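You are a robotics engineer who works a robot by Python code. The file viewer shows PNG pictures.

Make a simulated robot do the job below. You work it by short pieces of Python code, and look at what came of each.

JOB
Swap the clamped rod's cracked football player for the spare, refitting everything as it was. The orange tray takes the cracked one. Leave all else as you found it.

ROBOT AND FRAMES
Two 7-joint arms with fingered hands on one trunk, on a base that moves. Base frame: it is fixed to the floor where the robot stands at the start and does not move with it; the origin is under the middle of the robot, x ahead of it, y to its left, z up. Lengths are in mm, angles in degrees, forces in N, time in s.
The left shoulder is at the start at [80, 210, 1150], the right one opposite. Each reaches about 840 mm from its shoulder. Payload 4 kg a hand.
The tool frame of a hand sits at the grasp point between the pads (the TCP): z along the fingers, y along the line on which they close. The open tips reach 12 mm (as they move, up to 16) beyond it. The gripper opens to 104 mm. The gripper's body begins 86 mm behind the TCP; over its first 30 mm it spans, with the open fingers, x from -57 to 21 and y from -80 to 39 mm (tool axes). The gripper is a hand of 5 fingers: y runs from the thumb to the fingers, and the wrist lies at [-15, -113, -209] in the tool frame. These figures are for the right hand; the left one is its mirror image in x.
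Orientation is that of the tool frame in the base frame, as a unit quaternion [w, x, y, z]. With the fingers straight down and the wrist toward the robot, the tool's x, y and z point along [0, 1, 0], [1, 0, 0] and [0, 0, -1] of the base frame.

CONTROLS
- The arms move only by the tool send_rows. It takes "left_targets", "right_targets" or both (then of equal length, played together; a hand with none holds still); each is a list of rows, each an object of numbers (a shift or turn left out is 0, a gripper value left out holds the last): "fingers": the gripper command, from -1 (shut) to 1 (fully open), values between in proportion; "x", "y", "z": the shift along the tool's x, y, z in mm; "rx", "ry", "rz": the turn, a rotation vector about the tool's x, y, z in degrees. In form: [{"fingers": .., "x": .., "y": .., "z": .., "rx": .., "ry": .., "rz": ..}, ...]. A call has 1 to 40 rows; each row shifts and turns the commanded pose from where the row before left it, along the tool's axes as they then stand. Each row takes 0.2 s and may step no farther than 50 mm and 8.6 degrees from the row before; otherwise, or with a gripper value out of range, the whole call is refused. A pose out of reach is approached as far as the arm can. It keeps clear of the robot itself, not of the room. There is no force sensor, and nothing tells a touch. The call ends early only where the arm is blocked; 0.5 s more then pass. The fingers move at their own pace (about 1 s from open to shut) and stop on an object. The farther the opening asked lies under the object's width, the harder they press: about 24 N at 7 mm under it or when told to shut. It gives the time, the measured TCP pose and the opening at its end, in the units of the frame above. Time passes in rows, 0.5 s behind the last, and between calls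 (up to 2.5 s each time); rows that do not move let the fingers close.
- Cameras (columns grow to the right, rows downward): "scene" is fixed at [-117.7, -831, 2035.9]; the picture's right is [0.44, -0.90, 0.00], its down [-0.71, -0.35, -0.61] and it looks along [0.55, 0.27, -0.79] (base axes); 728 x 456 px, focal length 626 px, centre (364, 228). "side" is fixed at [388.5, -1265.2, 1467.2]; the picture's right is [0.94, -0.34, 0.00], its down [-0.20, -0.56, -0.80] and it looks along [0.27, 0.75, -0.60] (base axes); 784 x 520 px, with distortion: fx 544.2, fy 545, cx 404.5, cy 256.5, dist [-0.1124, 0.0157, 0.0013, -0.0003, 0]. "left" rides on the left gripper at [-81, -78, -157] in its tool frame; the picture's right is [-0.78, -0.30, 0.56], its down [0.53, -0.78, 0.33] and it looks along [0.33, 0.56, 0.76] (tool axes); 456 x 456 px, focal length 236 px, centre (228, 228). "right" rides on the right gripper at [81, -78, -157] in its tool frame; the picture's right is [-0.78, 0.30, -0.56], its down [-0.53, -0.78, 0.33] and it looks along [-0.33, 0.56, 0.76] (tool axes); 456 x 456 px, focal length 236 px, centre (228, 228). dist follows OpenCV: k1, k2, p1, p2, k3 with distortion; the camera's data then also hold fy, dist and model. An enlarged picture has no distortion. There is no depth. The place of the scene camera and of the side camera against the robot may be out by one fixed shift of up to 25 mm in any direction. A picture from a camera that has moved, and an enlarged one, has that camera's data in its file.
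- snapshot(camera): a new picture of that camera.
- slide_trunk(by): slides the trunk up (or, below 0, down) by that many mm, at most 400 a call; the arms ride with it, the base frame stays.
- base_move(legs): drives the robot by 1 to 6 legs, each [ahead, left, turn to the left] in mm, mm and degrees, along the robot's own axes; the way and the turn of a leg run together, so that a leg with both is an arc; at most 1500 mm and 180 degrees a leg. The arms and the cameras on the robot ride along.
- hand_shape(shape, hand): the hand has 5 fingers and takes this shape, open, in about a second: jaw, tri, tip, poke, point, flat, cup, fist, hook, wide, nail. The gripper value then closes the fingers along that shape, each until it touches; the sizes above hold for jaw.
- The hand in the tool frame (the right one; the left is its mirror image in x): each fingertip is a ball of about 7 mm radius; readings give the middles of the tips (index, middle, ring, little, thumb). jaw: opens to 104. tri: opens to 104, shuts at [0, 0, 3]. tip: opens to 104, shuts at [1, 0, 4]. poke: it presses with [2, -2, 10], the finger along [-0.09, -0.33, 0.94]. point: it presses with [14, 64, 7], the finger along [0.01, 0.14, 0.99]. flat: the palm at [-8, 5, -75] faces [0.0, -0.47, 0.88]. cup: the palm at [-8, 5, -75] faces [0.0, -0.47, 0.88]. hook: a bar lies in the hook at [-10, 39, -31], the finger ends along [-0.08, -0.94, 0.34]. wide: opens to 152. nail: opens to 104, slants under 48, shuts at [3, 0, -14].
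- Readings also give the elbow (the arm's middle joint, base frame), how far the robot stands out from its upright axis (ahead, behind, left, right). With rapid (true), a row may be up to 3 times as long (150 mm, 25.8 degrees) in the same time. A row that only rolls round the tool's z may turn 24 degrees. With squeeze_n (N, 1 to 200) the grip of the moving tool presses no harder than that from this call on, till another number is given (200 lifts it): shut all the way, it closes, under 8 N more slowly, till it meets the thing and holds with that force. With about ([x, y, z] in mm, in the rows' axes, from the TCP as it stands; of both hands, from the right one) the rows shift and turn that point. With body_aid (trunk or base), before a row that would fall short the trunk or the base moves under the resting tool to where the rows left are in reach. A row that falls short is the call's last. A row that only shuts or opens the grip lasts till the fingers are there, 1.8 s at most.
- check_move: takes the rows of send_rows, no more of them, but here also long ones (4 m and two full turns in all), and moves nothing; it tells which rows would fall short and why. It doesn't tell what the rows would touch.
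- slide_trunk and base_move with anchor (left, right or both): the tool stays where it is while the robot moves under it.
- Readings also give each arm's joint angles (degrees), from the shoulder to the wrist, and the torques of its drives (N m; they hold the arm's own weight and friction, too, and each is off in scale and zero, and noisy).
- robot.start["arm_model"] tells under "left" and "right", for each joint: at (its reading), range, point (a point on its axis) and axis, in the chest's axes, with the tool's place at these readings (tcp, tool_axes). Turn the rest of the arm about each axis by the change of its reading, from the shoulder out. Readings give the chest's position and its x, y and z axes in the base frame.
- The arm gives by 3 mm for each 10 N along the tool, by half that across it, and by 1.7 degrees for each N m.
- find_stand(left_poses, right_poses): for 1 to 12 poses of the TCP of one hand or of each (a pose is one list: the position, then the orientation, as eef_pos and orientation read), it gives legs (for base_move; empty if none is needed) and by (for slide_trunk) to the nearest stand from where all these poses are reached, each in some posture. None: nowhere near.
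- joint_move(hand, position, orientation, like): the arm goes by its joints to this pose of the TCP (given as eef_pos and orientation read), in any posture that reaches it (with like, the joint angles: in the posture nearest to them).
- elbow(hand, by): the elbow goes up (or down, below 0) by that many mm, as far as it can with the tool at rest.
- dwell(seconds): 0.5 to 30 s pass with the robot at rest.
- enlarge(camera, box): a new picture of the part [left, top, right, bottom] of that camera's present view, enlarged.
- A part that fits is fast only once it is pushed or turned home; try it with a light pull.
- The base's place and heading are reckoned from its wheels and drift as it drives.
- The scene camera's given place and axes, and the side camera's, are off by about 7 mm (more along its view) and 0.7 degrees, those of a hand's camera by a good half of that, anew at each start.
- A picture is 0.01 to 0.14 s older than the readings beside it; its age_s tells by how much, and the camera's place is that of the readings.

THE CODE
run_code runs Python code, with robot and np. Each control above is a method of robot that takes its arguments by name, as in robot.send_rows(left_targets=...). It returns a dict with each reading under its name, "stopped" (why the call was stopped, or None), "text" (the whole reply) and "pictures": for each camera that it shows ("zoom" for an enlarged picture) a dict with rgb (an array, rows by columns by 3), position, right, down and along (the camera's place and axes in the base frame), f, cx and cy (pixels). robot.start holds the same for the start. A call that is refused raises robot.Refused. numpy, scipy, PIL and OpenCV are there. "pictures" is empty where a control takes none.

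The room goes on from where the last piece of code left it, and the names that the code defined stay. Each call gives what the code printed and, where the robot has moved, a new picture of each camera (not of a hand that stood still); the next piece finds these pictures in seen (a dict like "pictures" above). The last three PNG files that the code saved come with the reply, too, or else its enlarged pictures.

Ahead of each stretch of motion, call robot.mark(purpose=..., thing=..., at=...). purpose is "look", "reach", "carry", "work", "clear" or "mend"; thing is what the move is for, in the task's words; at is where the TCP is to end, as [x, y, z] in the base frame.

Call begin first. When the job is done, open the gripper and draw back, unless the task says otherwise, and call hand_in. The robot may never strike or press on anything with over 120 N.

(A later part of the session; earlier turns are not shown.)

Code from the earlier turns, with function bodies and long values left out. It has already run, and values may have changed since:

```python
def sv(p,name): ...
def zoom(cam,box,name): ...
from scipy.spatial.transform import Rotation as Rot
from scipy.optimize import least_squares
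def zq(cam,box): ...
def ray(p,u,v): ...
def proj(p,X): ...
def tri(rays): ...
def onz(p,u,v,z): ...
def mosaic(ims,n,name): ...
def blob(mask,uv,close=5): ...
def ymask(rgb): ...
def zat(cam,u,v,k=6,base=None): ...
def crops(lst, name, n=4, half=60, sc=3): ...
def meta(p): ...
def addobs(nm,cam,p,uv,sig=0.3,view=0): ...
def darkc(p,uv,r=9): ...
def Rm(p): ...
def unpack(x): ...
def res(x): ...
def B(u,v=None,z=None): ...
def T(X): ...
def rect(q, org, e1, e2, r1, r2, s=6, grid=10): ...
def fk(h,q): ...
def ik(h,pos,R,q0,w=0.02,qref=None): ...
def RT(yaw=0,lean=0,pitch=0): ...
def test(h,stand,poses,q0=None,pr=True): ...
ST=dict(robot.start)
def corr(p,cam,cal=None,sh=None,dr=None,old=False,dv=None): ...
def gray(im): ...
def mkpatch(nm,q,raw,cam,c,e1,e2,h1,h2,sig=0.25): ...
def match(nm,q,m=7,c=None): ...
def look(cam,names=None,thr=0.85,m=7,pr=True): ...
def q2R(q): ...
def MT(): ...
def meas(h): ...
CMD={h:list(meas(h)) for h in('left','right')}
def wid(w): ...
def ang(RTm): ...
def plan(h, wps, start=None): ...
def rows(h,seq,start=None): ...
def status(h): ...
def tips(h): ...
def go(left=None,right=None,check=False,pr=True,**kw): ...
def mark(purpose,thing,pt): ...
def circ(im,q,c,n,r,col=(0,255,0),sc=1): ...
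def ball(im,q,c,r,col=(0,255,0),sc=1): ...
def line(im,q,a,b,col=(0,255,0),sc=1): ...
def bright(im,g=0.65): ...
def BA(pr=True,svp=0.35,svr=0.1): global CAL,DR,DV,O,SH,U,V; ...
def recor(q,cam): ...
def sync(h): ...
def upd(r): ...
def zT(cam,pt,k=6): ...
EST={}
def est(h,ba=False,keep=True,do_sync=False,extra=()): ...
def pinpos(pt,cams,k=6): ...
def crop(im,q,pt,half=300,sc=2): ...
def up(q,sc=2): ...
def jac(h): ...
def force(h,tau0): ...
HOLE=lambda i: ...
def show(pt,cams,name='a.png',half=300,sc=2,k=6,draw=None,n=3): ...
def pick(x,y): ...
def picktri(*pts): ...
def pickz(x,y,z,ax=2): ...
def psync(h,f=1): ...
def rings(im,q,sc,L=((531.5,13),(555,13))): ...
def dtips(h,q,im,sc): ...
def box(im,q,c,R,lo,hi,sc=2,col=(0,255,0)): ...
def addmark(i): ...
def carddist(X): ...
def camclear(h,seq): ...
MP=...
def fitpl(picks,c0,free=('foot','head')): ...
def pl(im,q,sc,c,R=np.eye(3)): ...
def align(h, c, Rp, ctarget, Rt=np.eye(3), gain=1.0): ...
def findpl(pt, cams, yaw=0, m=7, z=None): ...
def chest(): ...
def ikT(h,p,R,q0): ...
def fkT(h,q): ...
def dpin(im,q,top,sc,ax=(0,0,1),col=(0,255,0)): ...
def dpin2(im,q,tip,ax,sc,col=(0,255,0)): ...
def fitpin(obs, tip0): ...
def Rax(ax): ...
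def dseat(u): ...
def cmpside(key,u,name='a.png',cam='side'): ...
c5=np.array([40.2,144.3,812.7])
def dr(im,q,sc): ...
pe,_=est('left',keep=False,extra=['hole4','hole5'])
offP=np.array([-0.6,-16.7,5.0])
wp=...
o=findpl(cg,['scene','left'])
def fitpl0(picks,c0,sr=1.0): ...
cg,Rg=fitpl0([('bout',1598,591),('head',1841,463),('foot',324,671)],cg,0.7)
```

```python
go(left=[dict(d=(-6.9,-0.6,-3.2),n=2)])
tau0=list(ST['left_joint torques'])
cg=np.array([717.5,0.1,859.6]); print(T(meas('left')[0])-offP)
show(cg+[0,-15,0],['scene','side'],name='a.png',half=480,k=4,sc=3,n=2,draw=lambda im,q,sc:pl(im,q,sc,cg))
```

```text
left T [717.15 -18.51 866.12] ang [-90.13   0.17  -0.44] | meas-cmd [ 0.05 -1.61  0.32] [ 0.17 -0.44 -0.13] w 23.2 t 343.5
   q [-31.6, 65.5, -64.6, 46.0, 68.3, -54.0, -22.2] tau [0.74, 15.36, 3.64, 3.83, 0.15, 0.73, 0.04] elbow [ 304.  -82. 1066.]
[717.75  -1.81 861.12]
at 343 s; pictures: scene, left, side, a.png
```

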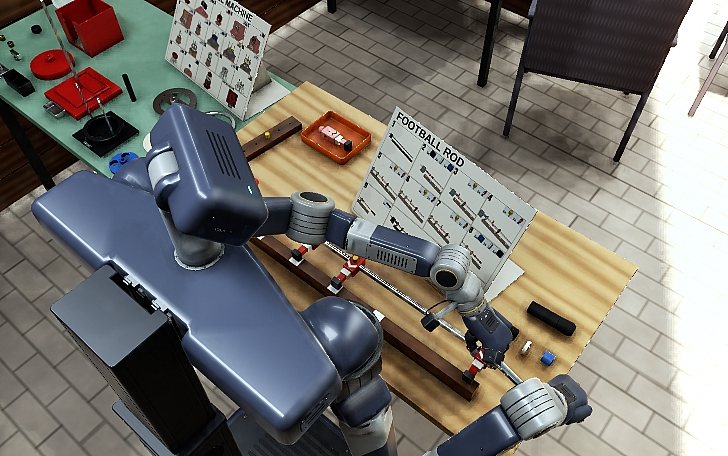

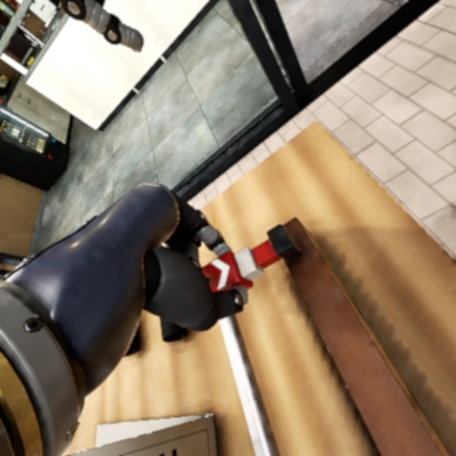

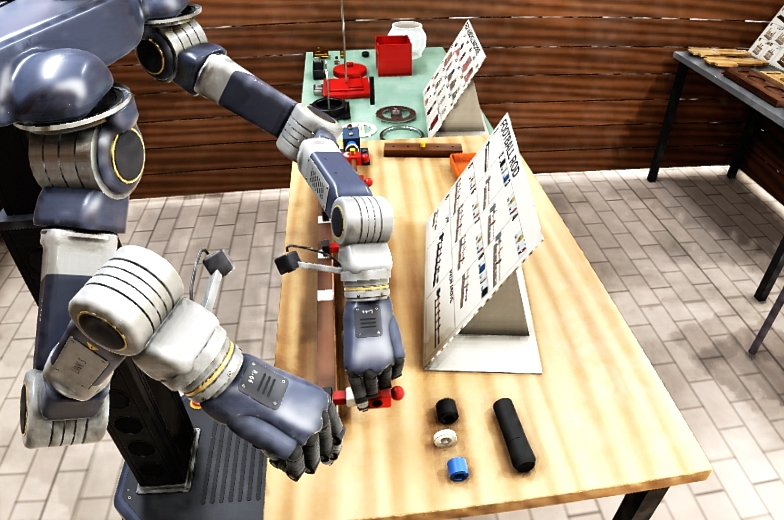

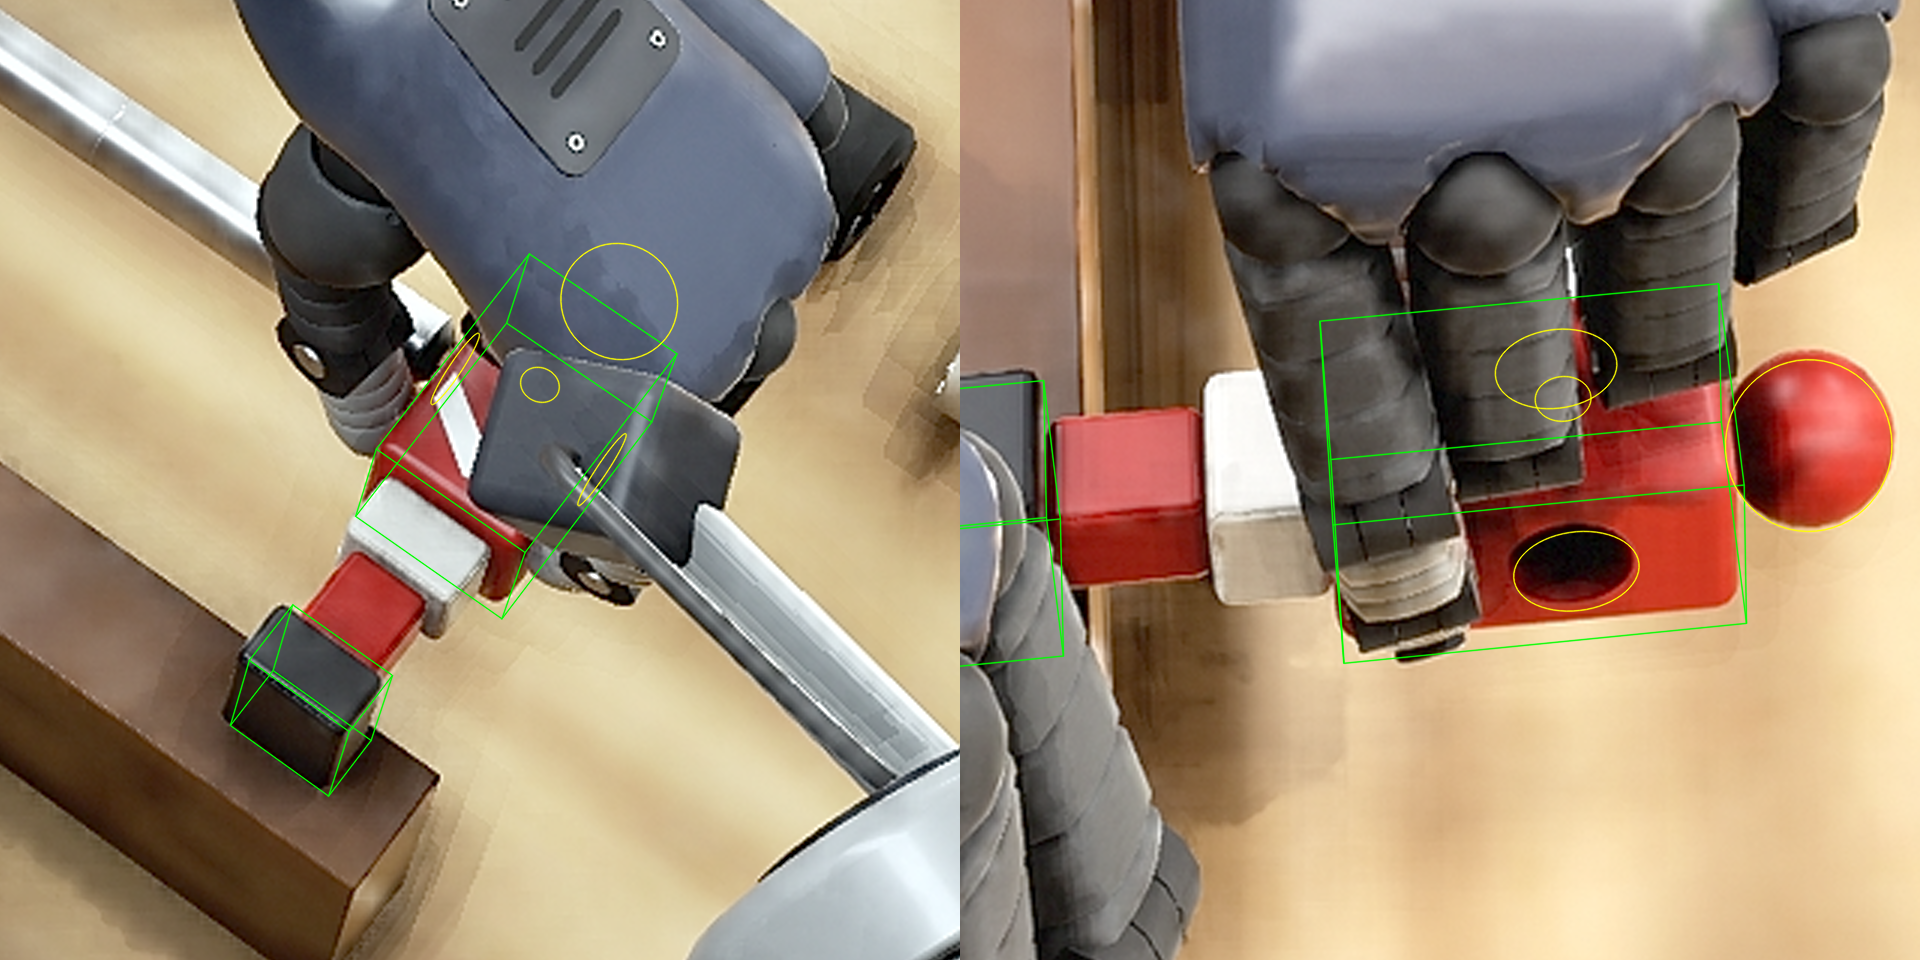

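```python
go(left=[dict(d=(-8,0,-0.7),n=3),dict(d=(-26,0,0),n=6)])
F=MT().T@force('left',tau0); print('F',F, T(CMD['left'][0]))
o=findpl((683,0.1,859.4),['scene'])
if np.linalg.norm(F)<5 and 'scene' in o and abs(o['scene'][0]-683)<2.5:
    go(left=[dict(p=(500,-17.3,864.6),v=24,e='i'),dict(p=(482.5,-17.3,864.6),n=2,e='o')],squeeze_n=8)
    est('left',keep=False)
    o=findpl((482,0,859),['scene','left'])
show((480,0,872),['scene','side','left'],name='a.png',half=300,k=6)
```

```text
left T [682.52 -17.86 865.42] ang [-90.11   0.05  -0.46] | meas-cmd [-0.58 -0.96  0.32] [ 0.05 -0.46 -0.11] w 23.2 t 345.7
   q [-24.3, 62.2, -65.8, 55.9, 65.6, -56.2, -19.9] tau [-0.41, 14.26, 4.32, 3.6, 0.25, 0.88, 0.01] elbow [ 275.  -75. 1052.]
F [-0.22  2.15 -1.73] [683.1 -16.9 865.1]
  scene 0.98 [682.9    0.36 859.4 ]
left T [481.25 -18.15 863.72] ang [-90.13   0.08  -0.68] | meas-cmd [-1.25 -0.85 -0.88] [ 0.08 -0.68 -0.13] w 25.0 t 348.2
   q [17.8, 48.0, -75.6, 92.6, 63.7, -68.3, -26.9] tau [0.07, 9.15, 4.11, 3.21, 0.24, 0.24, -0.03] elbow [  98. -116.  994.]
 est left 2 pts dv [ 0.27 -0.25  0.93 -0.06 -0.07 -0.  ] res 0.03 T [481.46 -17.8  864.66] ang [-90.13   0.16  -0.73] est-cmd [-1.04 -0.5   0.06]
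  scene 0.98 [482.67  -0.34 859.  ]
  left 0.99 [482.56  -0.27 859.  ]
  tri [482.62  -0.24 858.87] [0.03 0.03]
at 348 s; pictures: scene, left, side, a.png
```

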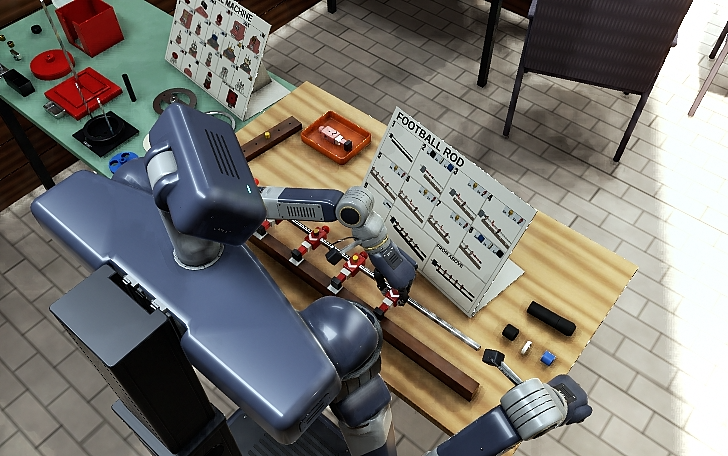

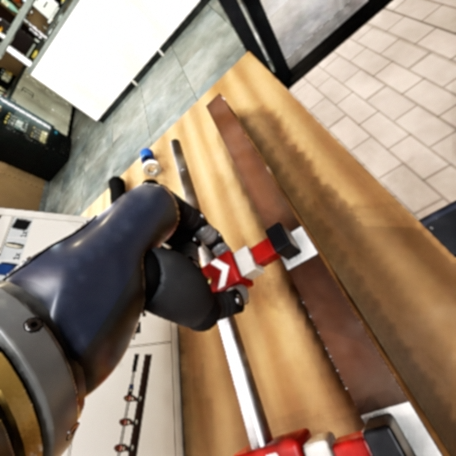

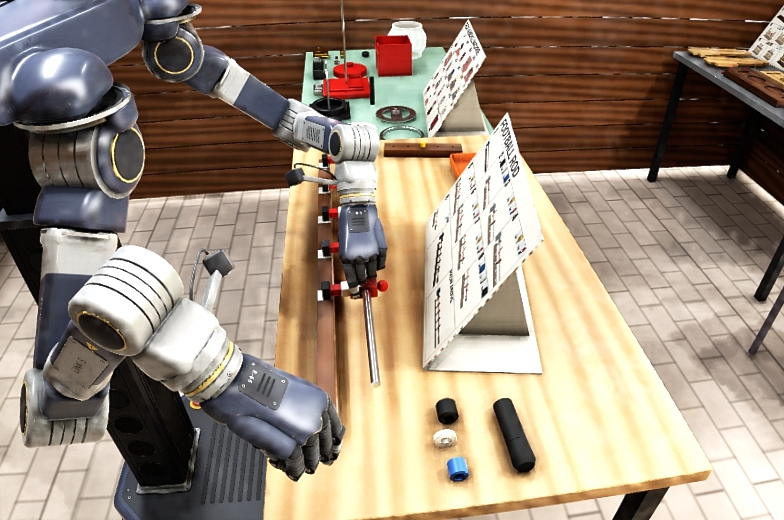

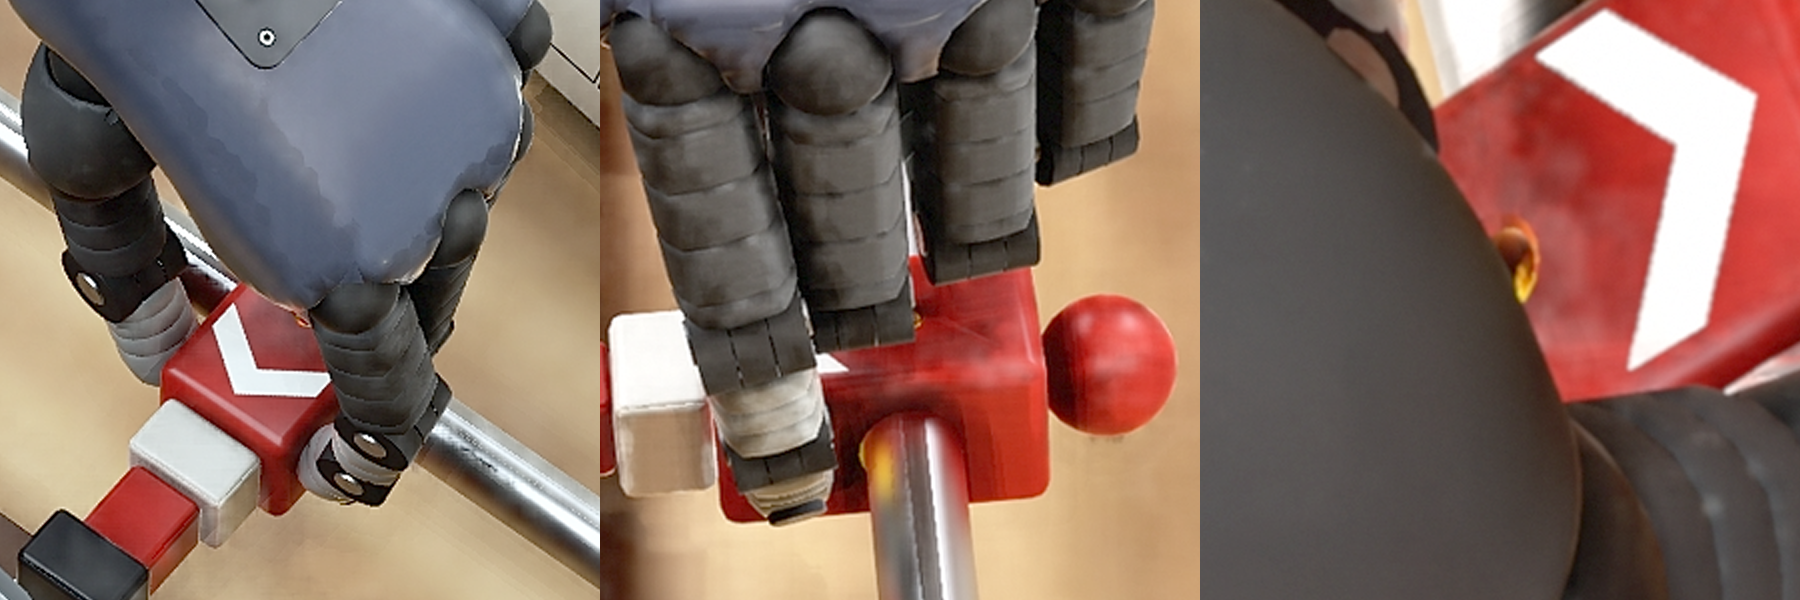

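```python
go(left=[dict(d=(-2.6,0.3,0),n=2)],pr=False)
est('left',keep=False)
o=findpl((480,0,859),['scene','left'])
if abs(o['tri'][0]-480.1)<0.5:
    mark('clear','player for the fifth place',(480,-17,900))
    go(left=[dict(w=24,n=1),dict(w=42,n=4)])
    est('left',keep=False)
    o=findpl((480,0,859),['scene','left'])
cmpside('p5',480)
```

```text
est left 2 pts dv [-0.08  0.43 -0.59  0.07  0.03  0.01] res 0.04 T [479.3  -18.39 863.93] ang [-90.12   0.03  -0.62] est-cmd [-0.6  -1.39 -0.67]
  scene 0.98 [480.22   0.55 859.  ]
  left 0.98 [480.5    0.53 859.  ]
  tri [480.33   0.37 859.31] [0.02 0.02]
left T [479.7  -18.09 864.02] ang [-90.24   0.05  -0.46] | meas-cmd [-0.2  -1.09 -0.58] [ 0.05 -0.46 -0.24] w 40.7 t 350.8
   q [18.2, 48.0, -75.6, 92.7, 63.8, -68.5, -27.2] tau [0.1, 8.96, 4.28, 3.68, 0.31, 0.67, 0.0] elbow [  94. -118.  997.]
 est left 2 pts dv [-0.1   0.45 -0.62  0.07  0.04  0.01] res 0.04 T [479.25 -18.32 863.4 ] ang [-90.23   0.    -0.39] est-cmd [-0.65 -1.32 -1.2 ]
  scene 0.98 [480.22   0.51 859.  ]
  left 0.98 [480.54   0.51 859.  ]
  tri [480.35   0.32 859.35] [0.01 0.01]
at 351 s; pictures: scene, left, side, a.png
```

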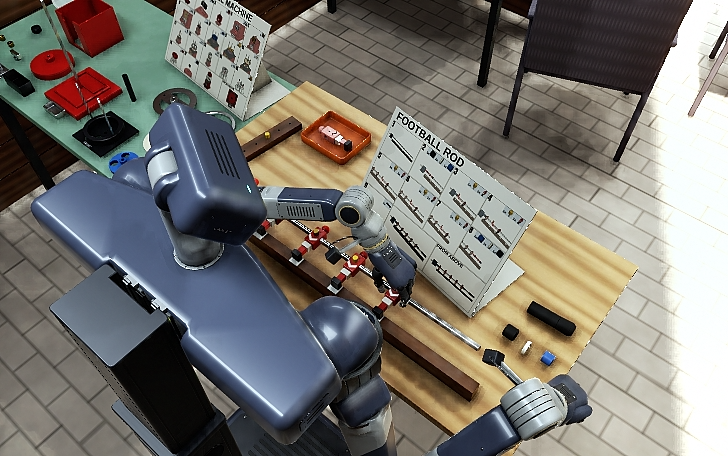

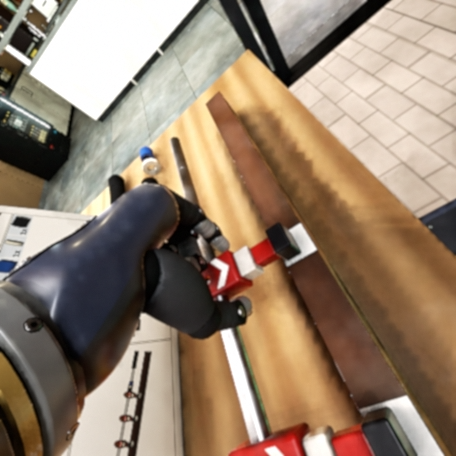

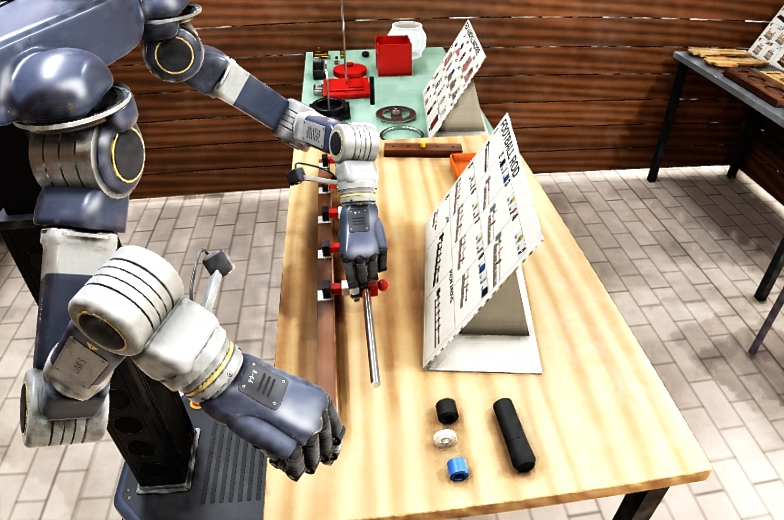

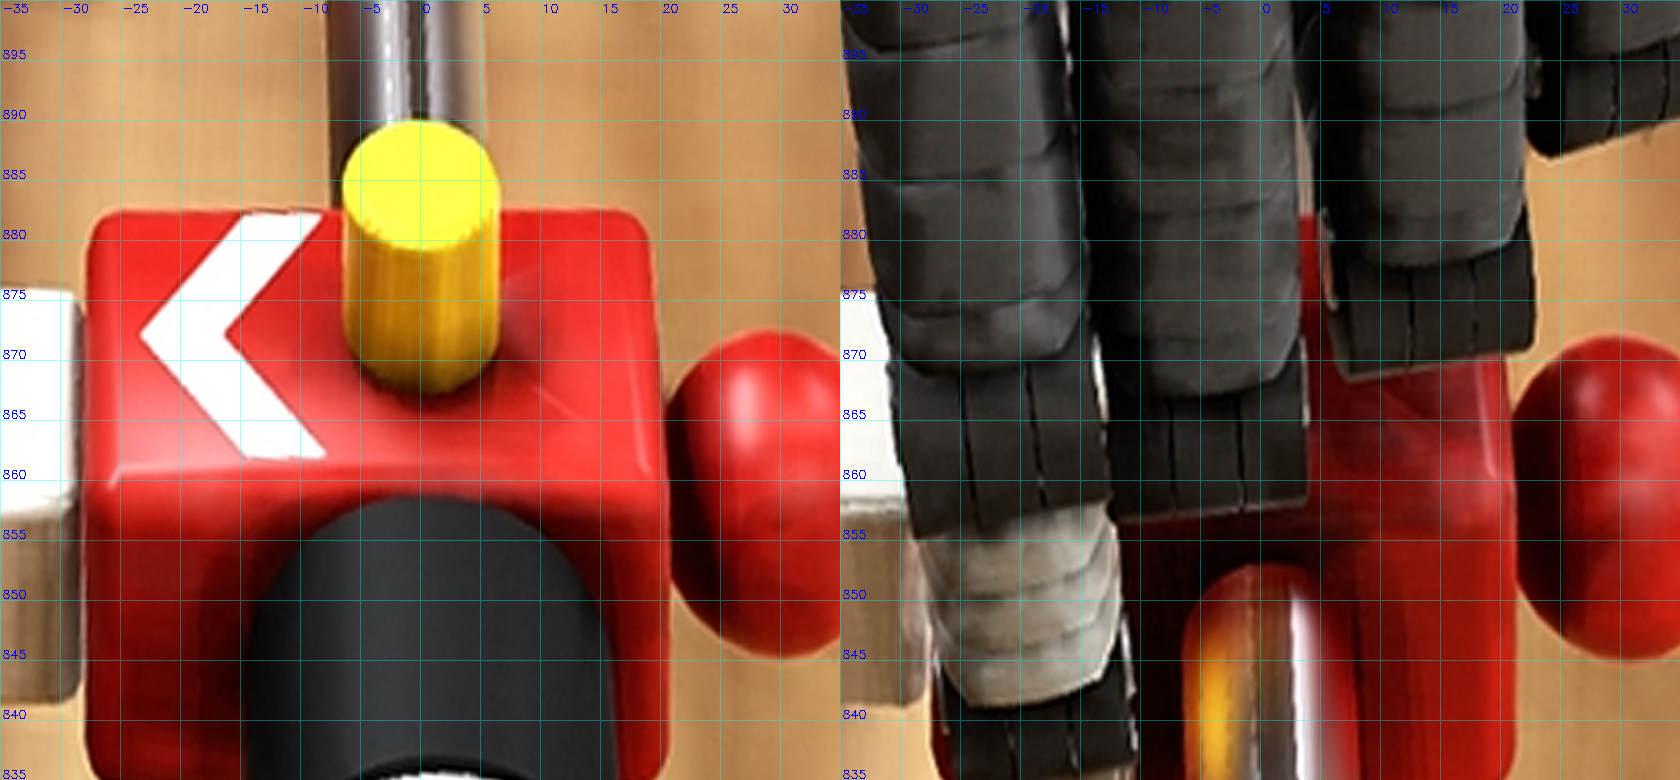

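```python
h3=HOLE(3); print(h3)
mark('reach','pin for the fifth player',(h3[0],h3[1],833))
a=h3[:2]+[-1.2,-2.6]
wp=[dict(p=(479.9,-17,884),n=2,e='i'),dict(p=(468,-16,915),R=RT(-86),n=1),dict(p=(200,25,922),R=RT(-36),w=36,n=7),dict(p=(-100,176,895),R=RT(18),w=28,n=9),dict(p=(a[0],a[1],868),R=RT(25),n=2),dict(p=(a[0],a[1],851),n=2)]
print(camclear('left',plan('left',wp)))
go(left=wp,squeeze_n=12)
est('left',keep=False,extra=['hole1','hole2','hole4','hole5'])
def dr(im,q,sc):
    dtips('left',q,im,sc); dpin(im,q,HOLE(3)+[0,0,13],sc)
show((h3[0],h3[1],830),['scene','side','left'],name='a.png',half=300,k=6,draw=dr)
findpl((480,0,859),['scene','side'])
```

```text
[-122.48  192.56  821.48]
[122. 127. 142. 141. 141. 141. 140. 141. 141. 142. 134. 135. 145. 162. 185. 212. 237. 238. 245. 242. 241. 239. 237.]
left T [-123.93  191.88  846.72] ang [24.67 -0.38  0.28] | meas-cmd [-0.25  1.92 -4.28] [-0.1  -0.46 -0.33] w 26.9 t 356.6
   q [59.6, 55.4, -57.2, 58.0, 36.7, -58.2, 12.8] tau [0.27, 14.25, 3.48, 4.01, -0.12, 0.65, -0.04] elbow [ -33. -211. 1021.]
 est left 4 pts dv [-0.28 -0.24  0.12 -0.    0.02 -0.01] res 0.04 T [-123.64  191.66  846.85] ang [24.65 -0.38  0.3 ] est-cmd [ 0.05  1.7  -4.15]
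  scene 0.99 [480.22   0.58 859.  ]
  side 0.97 [480.24   0.63 859.  ]
  tri [480.2    0.62 858.95] [0.02 0.02]
at 357 s; pictures: scene, left, side, a.png
```

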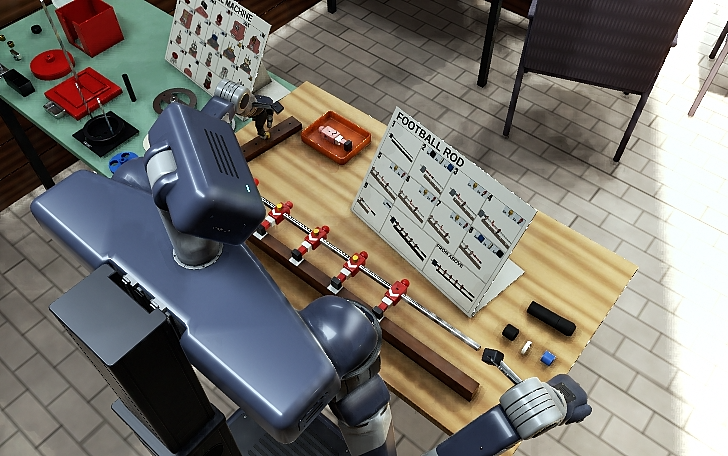

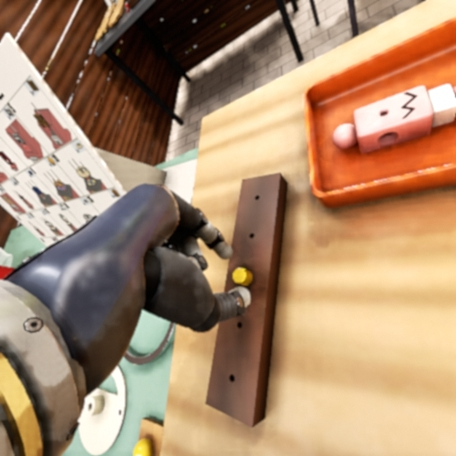

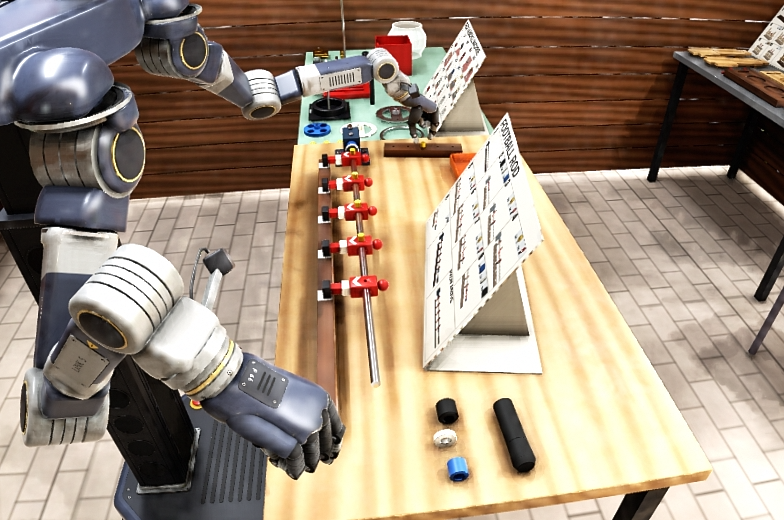

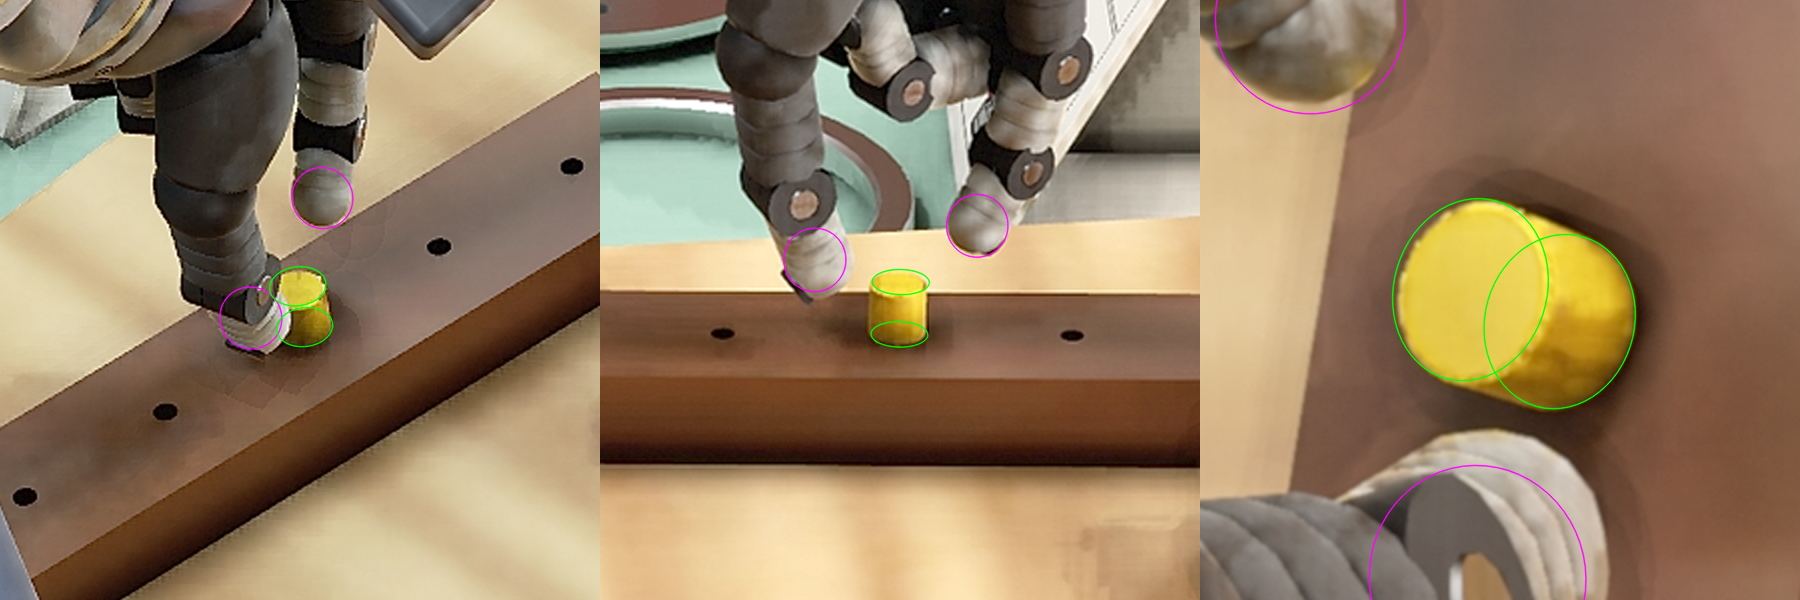

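```python
go(left=[dict(d=(0.5,0.8,-7),w=23,n=1),dict(d=(0,0,-6.2),w=18,n=2),dict(w=0,n=1),dict(n=4)],squeeze_n=12)
est('left',keep=False,extra=['hole1','hole2','hole4','hole5'])
print(np.array(ST['left_fingertips']))
show((h3[0],h3[1],830),['scene','side','left'],name='a.png',half=300,k=6,draw=dr)
print([np.round(ikT('left',(480,0,z),RT(y),[23.2, 33.4, -75.3, 118.8, 2.4, -104.6, 57.6])[0],0) for z in(910,884) for y in (0,-15)])
```

```text
left T [-124.32  191.79  834.62] ang [24.67 -0.38  0.28] | meas-cmd [-1.14  1.03 -3.18] [-0.1  -0.46 -0.33] w 14.5 t 359.1
   q [59.1, 54.4, -57.2, 56.5, 36.2, -56.3, 12.5] tau [0.68, 13.74, 3.52, 4.27, -0.29, 0.81, 0.03] elbow [ -29. -211. 1017.]
 est left 4 pts dv [-0.75 -0.49 -0.44 -0.    0.03 -0.01] res 0.04 T [-123.67  191.16  834.19] ang [24.66 -0.38  0.31] est-cmd [-0.49  0.4  -3.61]
[[ -0.8  11.8   2.4]
 [  8.   -4.4 -55.8]
 [ 23.5  -7.3 -62.4]
 [ 36.4  -7.1 -68. ]
 [ -0.5  -9.5   2. ]]
[array([  -6.,   51.,  -71.,   99.,   12., -107.,   78.]), array([ -2.,  44., -66., 103.,  10., -99.,  59.]), array([ -11.,   39.,  -61.,   97.,   -1., -104.,   69.]), array([ -1.,  40., -68., 101.,   6., -95.,  58.])]
at 359 s; pictures: scene, left, side, a.png
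```

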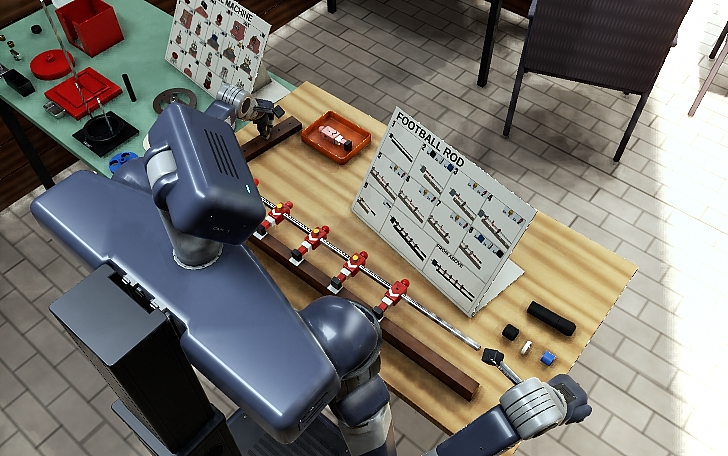

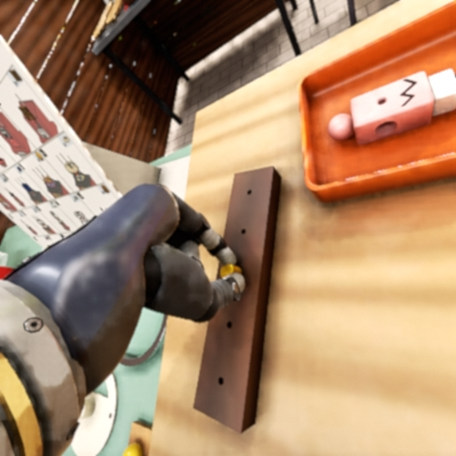

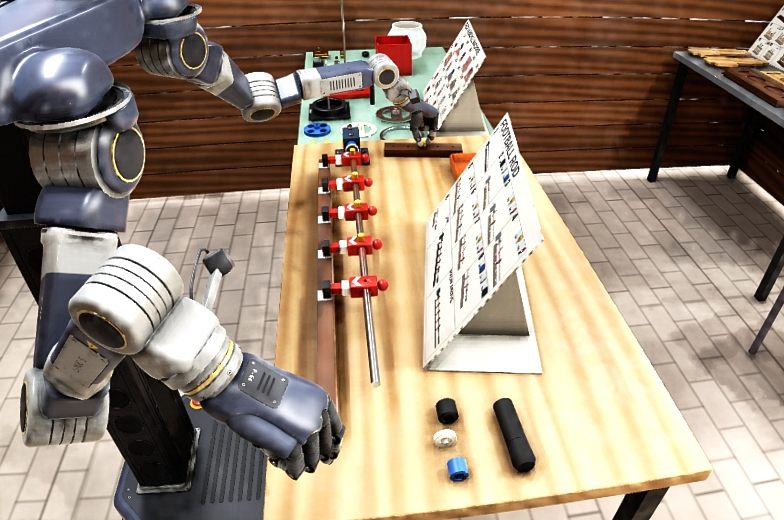

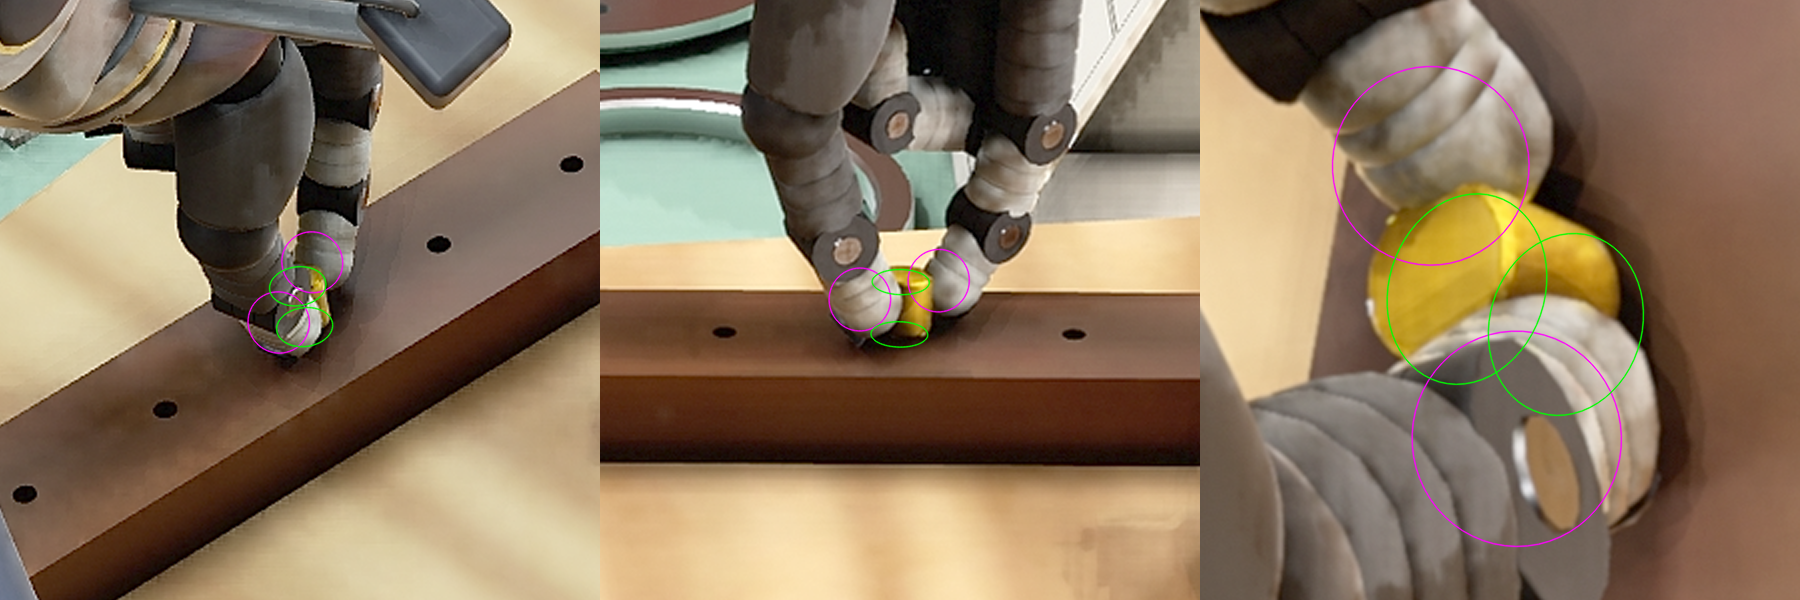

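```python
mark('carry','pin for the fifth player',(480,0,883))
go(left=[dict(n=2),dict(d=(0.2,-0.8,8),n=2),dict(d=(0,0,22),n=3)])
print(np.array(ST['left_fingertips'])); EST['left']=meas('left')
show(T(meas('left')[0])+[0,0,-14],['scene','side','left'],name='a.png',half=300,k=6)
```

```text
left T [-123.49  192.19  863.42] ang [24.67 -0.4   0.12] | meas-cmd [-0.5   2.22 -4.38] [ 0.06 -0.41 -0.33] w 14.7 t 360.8
   q [59.6, 56.3, -56.1, 59.7, 36.6, -60.6, 13.1] tau [0.59, 14.12, 3.65, 4.33, -0.1, 0.69, 0.04] elbow [ -35. -212. 1022.]
[[ -0.8  11.8   2.4]
 [  8.9  -1.9 -59. ]
 [ 24.9  -4.5 -67. ]
 [ 37.2  -6.2 -69.6]
 [ -0.5  -9.5   2. ]]
at 361 s; pictures: scene, left, side, a.png
```

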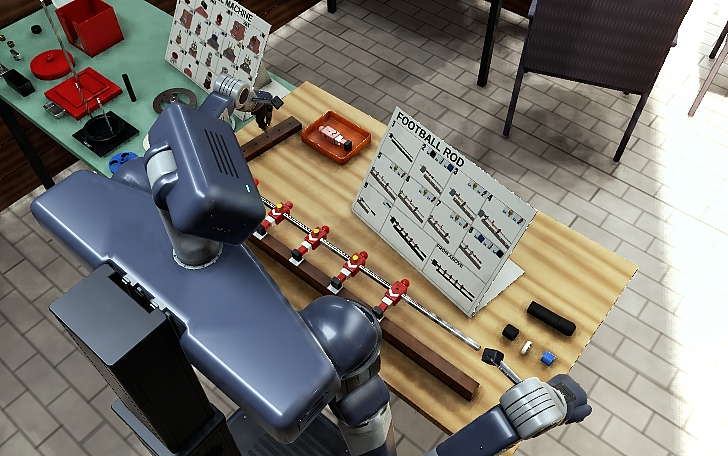

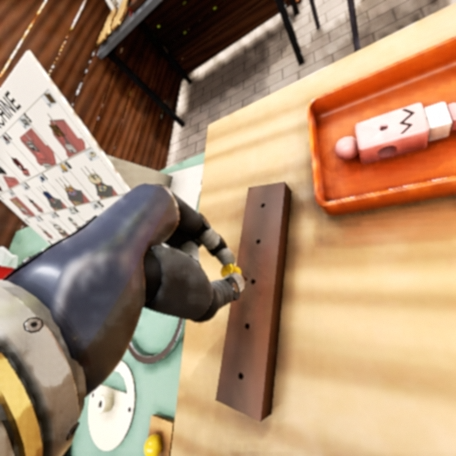

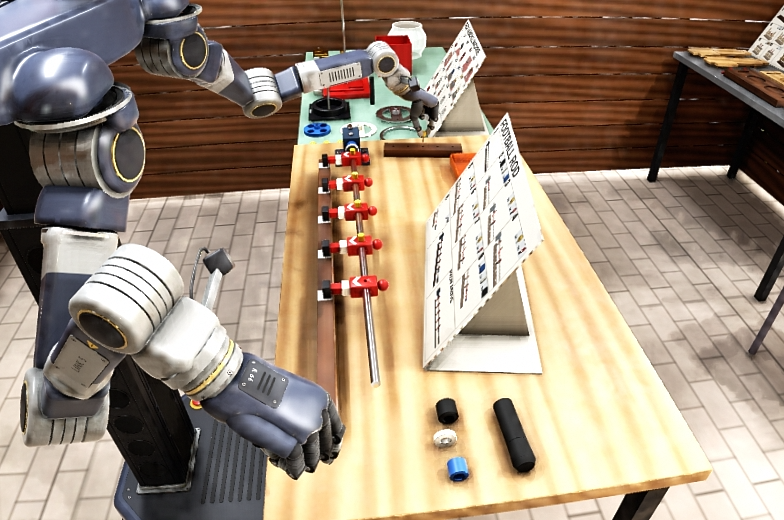

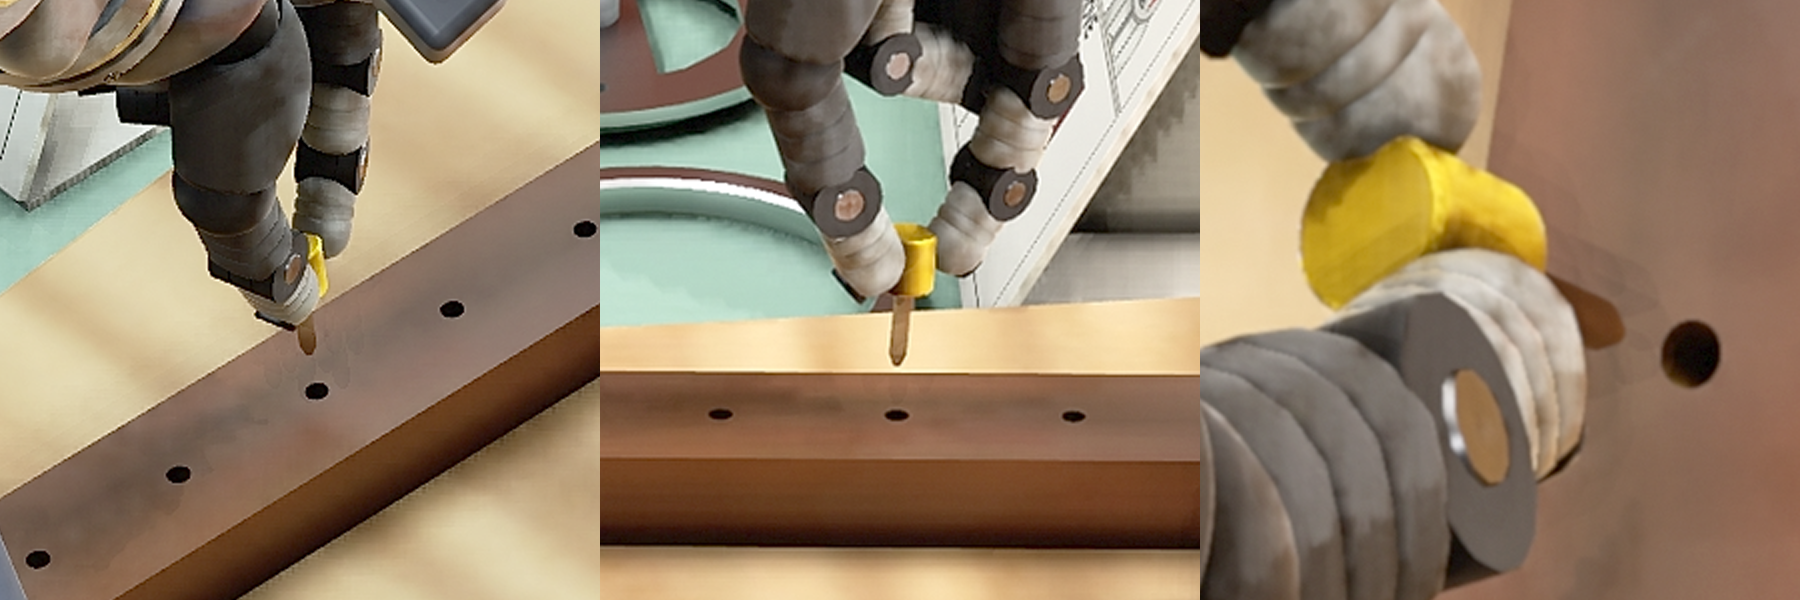

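```python
wp=[dict(p=(-95,180,900),R=RT(23),n=2),dict(p=(-20,150,925),R=RT(19),n=2),dict(p=(230,35,930),R=RT(8),n=7),dict(p=(445,4,930),R=RT(-4,0,-2),n=6),dict(p=(481,-0.5,922),R=RT(-6,0,-3),n=2),dict(p=(481,-0.5,909),n=2)]
print(camclear('left',plan('left',wp)), ang(RT(-6,0,-3)))
go(left=wp,check=True)
```

```text
[236. 232. 218. 210. 205. 180. 157. 141. 131. 131. 139. 138. 137. 136. 136. 135. 134. 132. 130. 127. 124.] [-6.  0. -3.]
21 rows every row is in reach
left fingertips at the last pose, as now bent (base frame): [[590.0, -575.0, 906.0], [576.0, -561.0, 967.0], [580.0, -544.0, 974.0], [581.0, -532.0, 978.0], [569.0, -567.0, 906.0]]
at 361 s; pictures: scene, side
```

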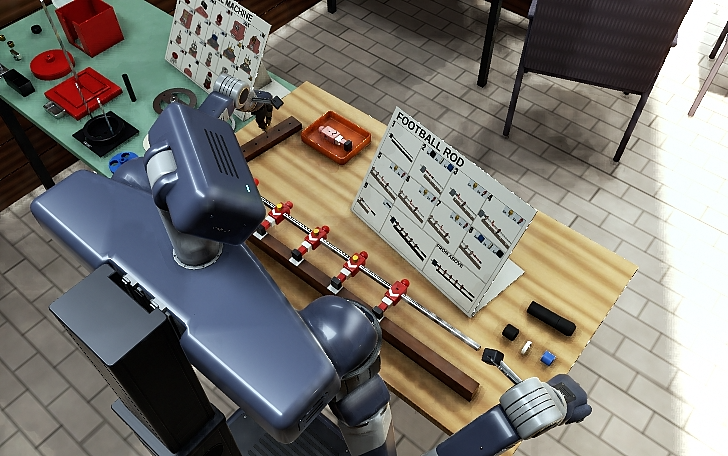

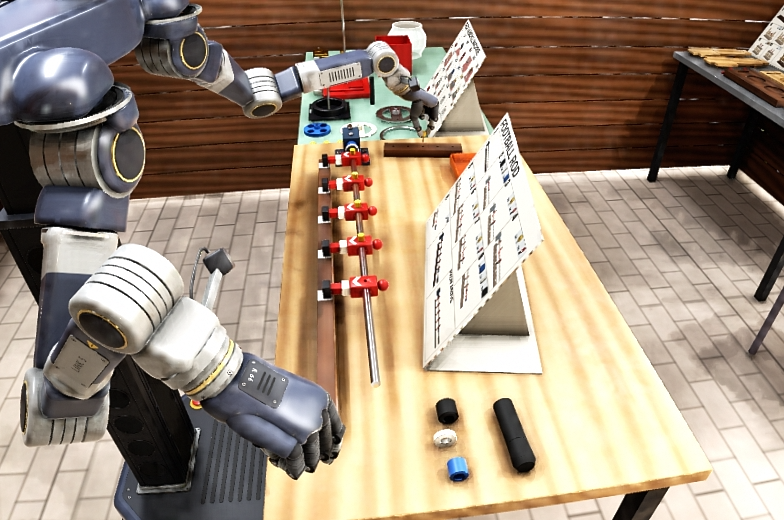

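```python
go(left=wp)
est('left',keep=False)
print(np.array(ST['left_fingertips']))
o=findpl((480,0,859),['scene','left'])
show((480,0,888),['scene','side','left'],name='a.png',half=330,k=6,sc=3)
```

```text
left T [479.15  -1.9  908.12] ang [-6.1  -0.26 -3.33] | meas-cmd [-1.85 -1.4  -0.88] [ 0.3  -0.3  -0.09] w 14.8 t 366.2
   q [-3.4, 46.2, -72.2, 102.9, 6.3, -102.8, 72.0] tau [0.66, 8.92, 3.43, 3.71, -0.91, 0.18, 0.07] elbow [ 177. -109.  985.]
 est left 12 pts dv [ 0.26  0.42  0.29  0.06 -0.06  0.02] res 0.04 T [478.67  -1.74 908.43] ang [-6.08 -0.19 -3.37] est-cmd [-2.33 -1.24 -0.57]
[[ -0.8  11.8   2.4]
 [  8.9  -1.9 -59. ]
 [ 24.9  -4.5 -67. ]
 [ 37.2  -6.2 -69.6]
 [ -1.3  -9.7   1.5]]
  scene no match 0.72
  left 0.98 [480.3   0.6 859. ]
at 366 s; pictures: scene, left, side, a.png
```

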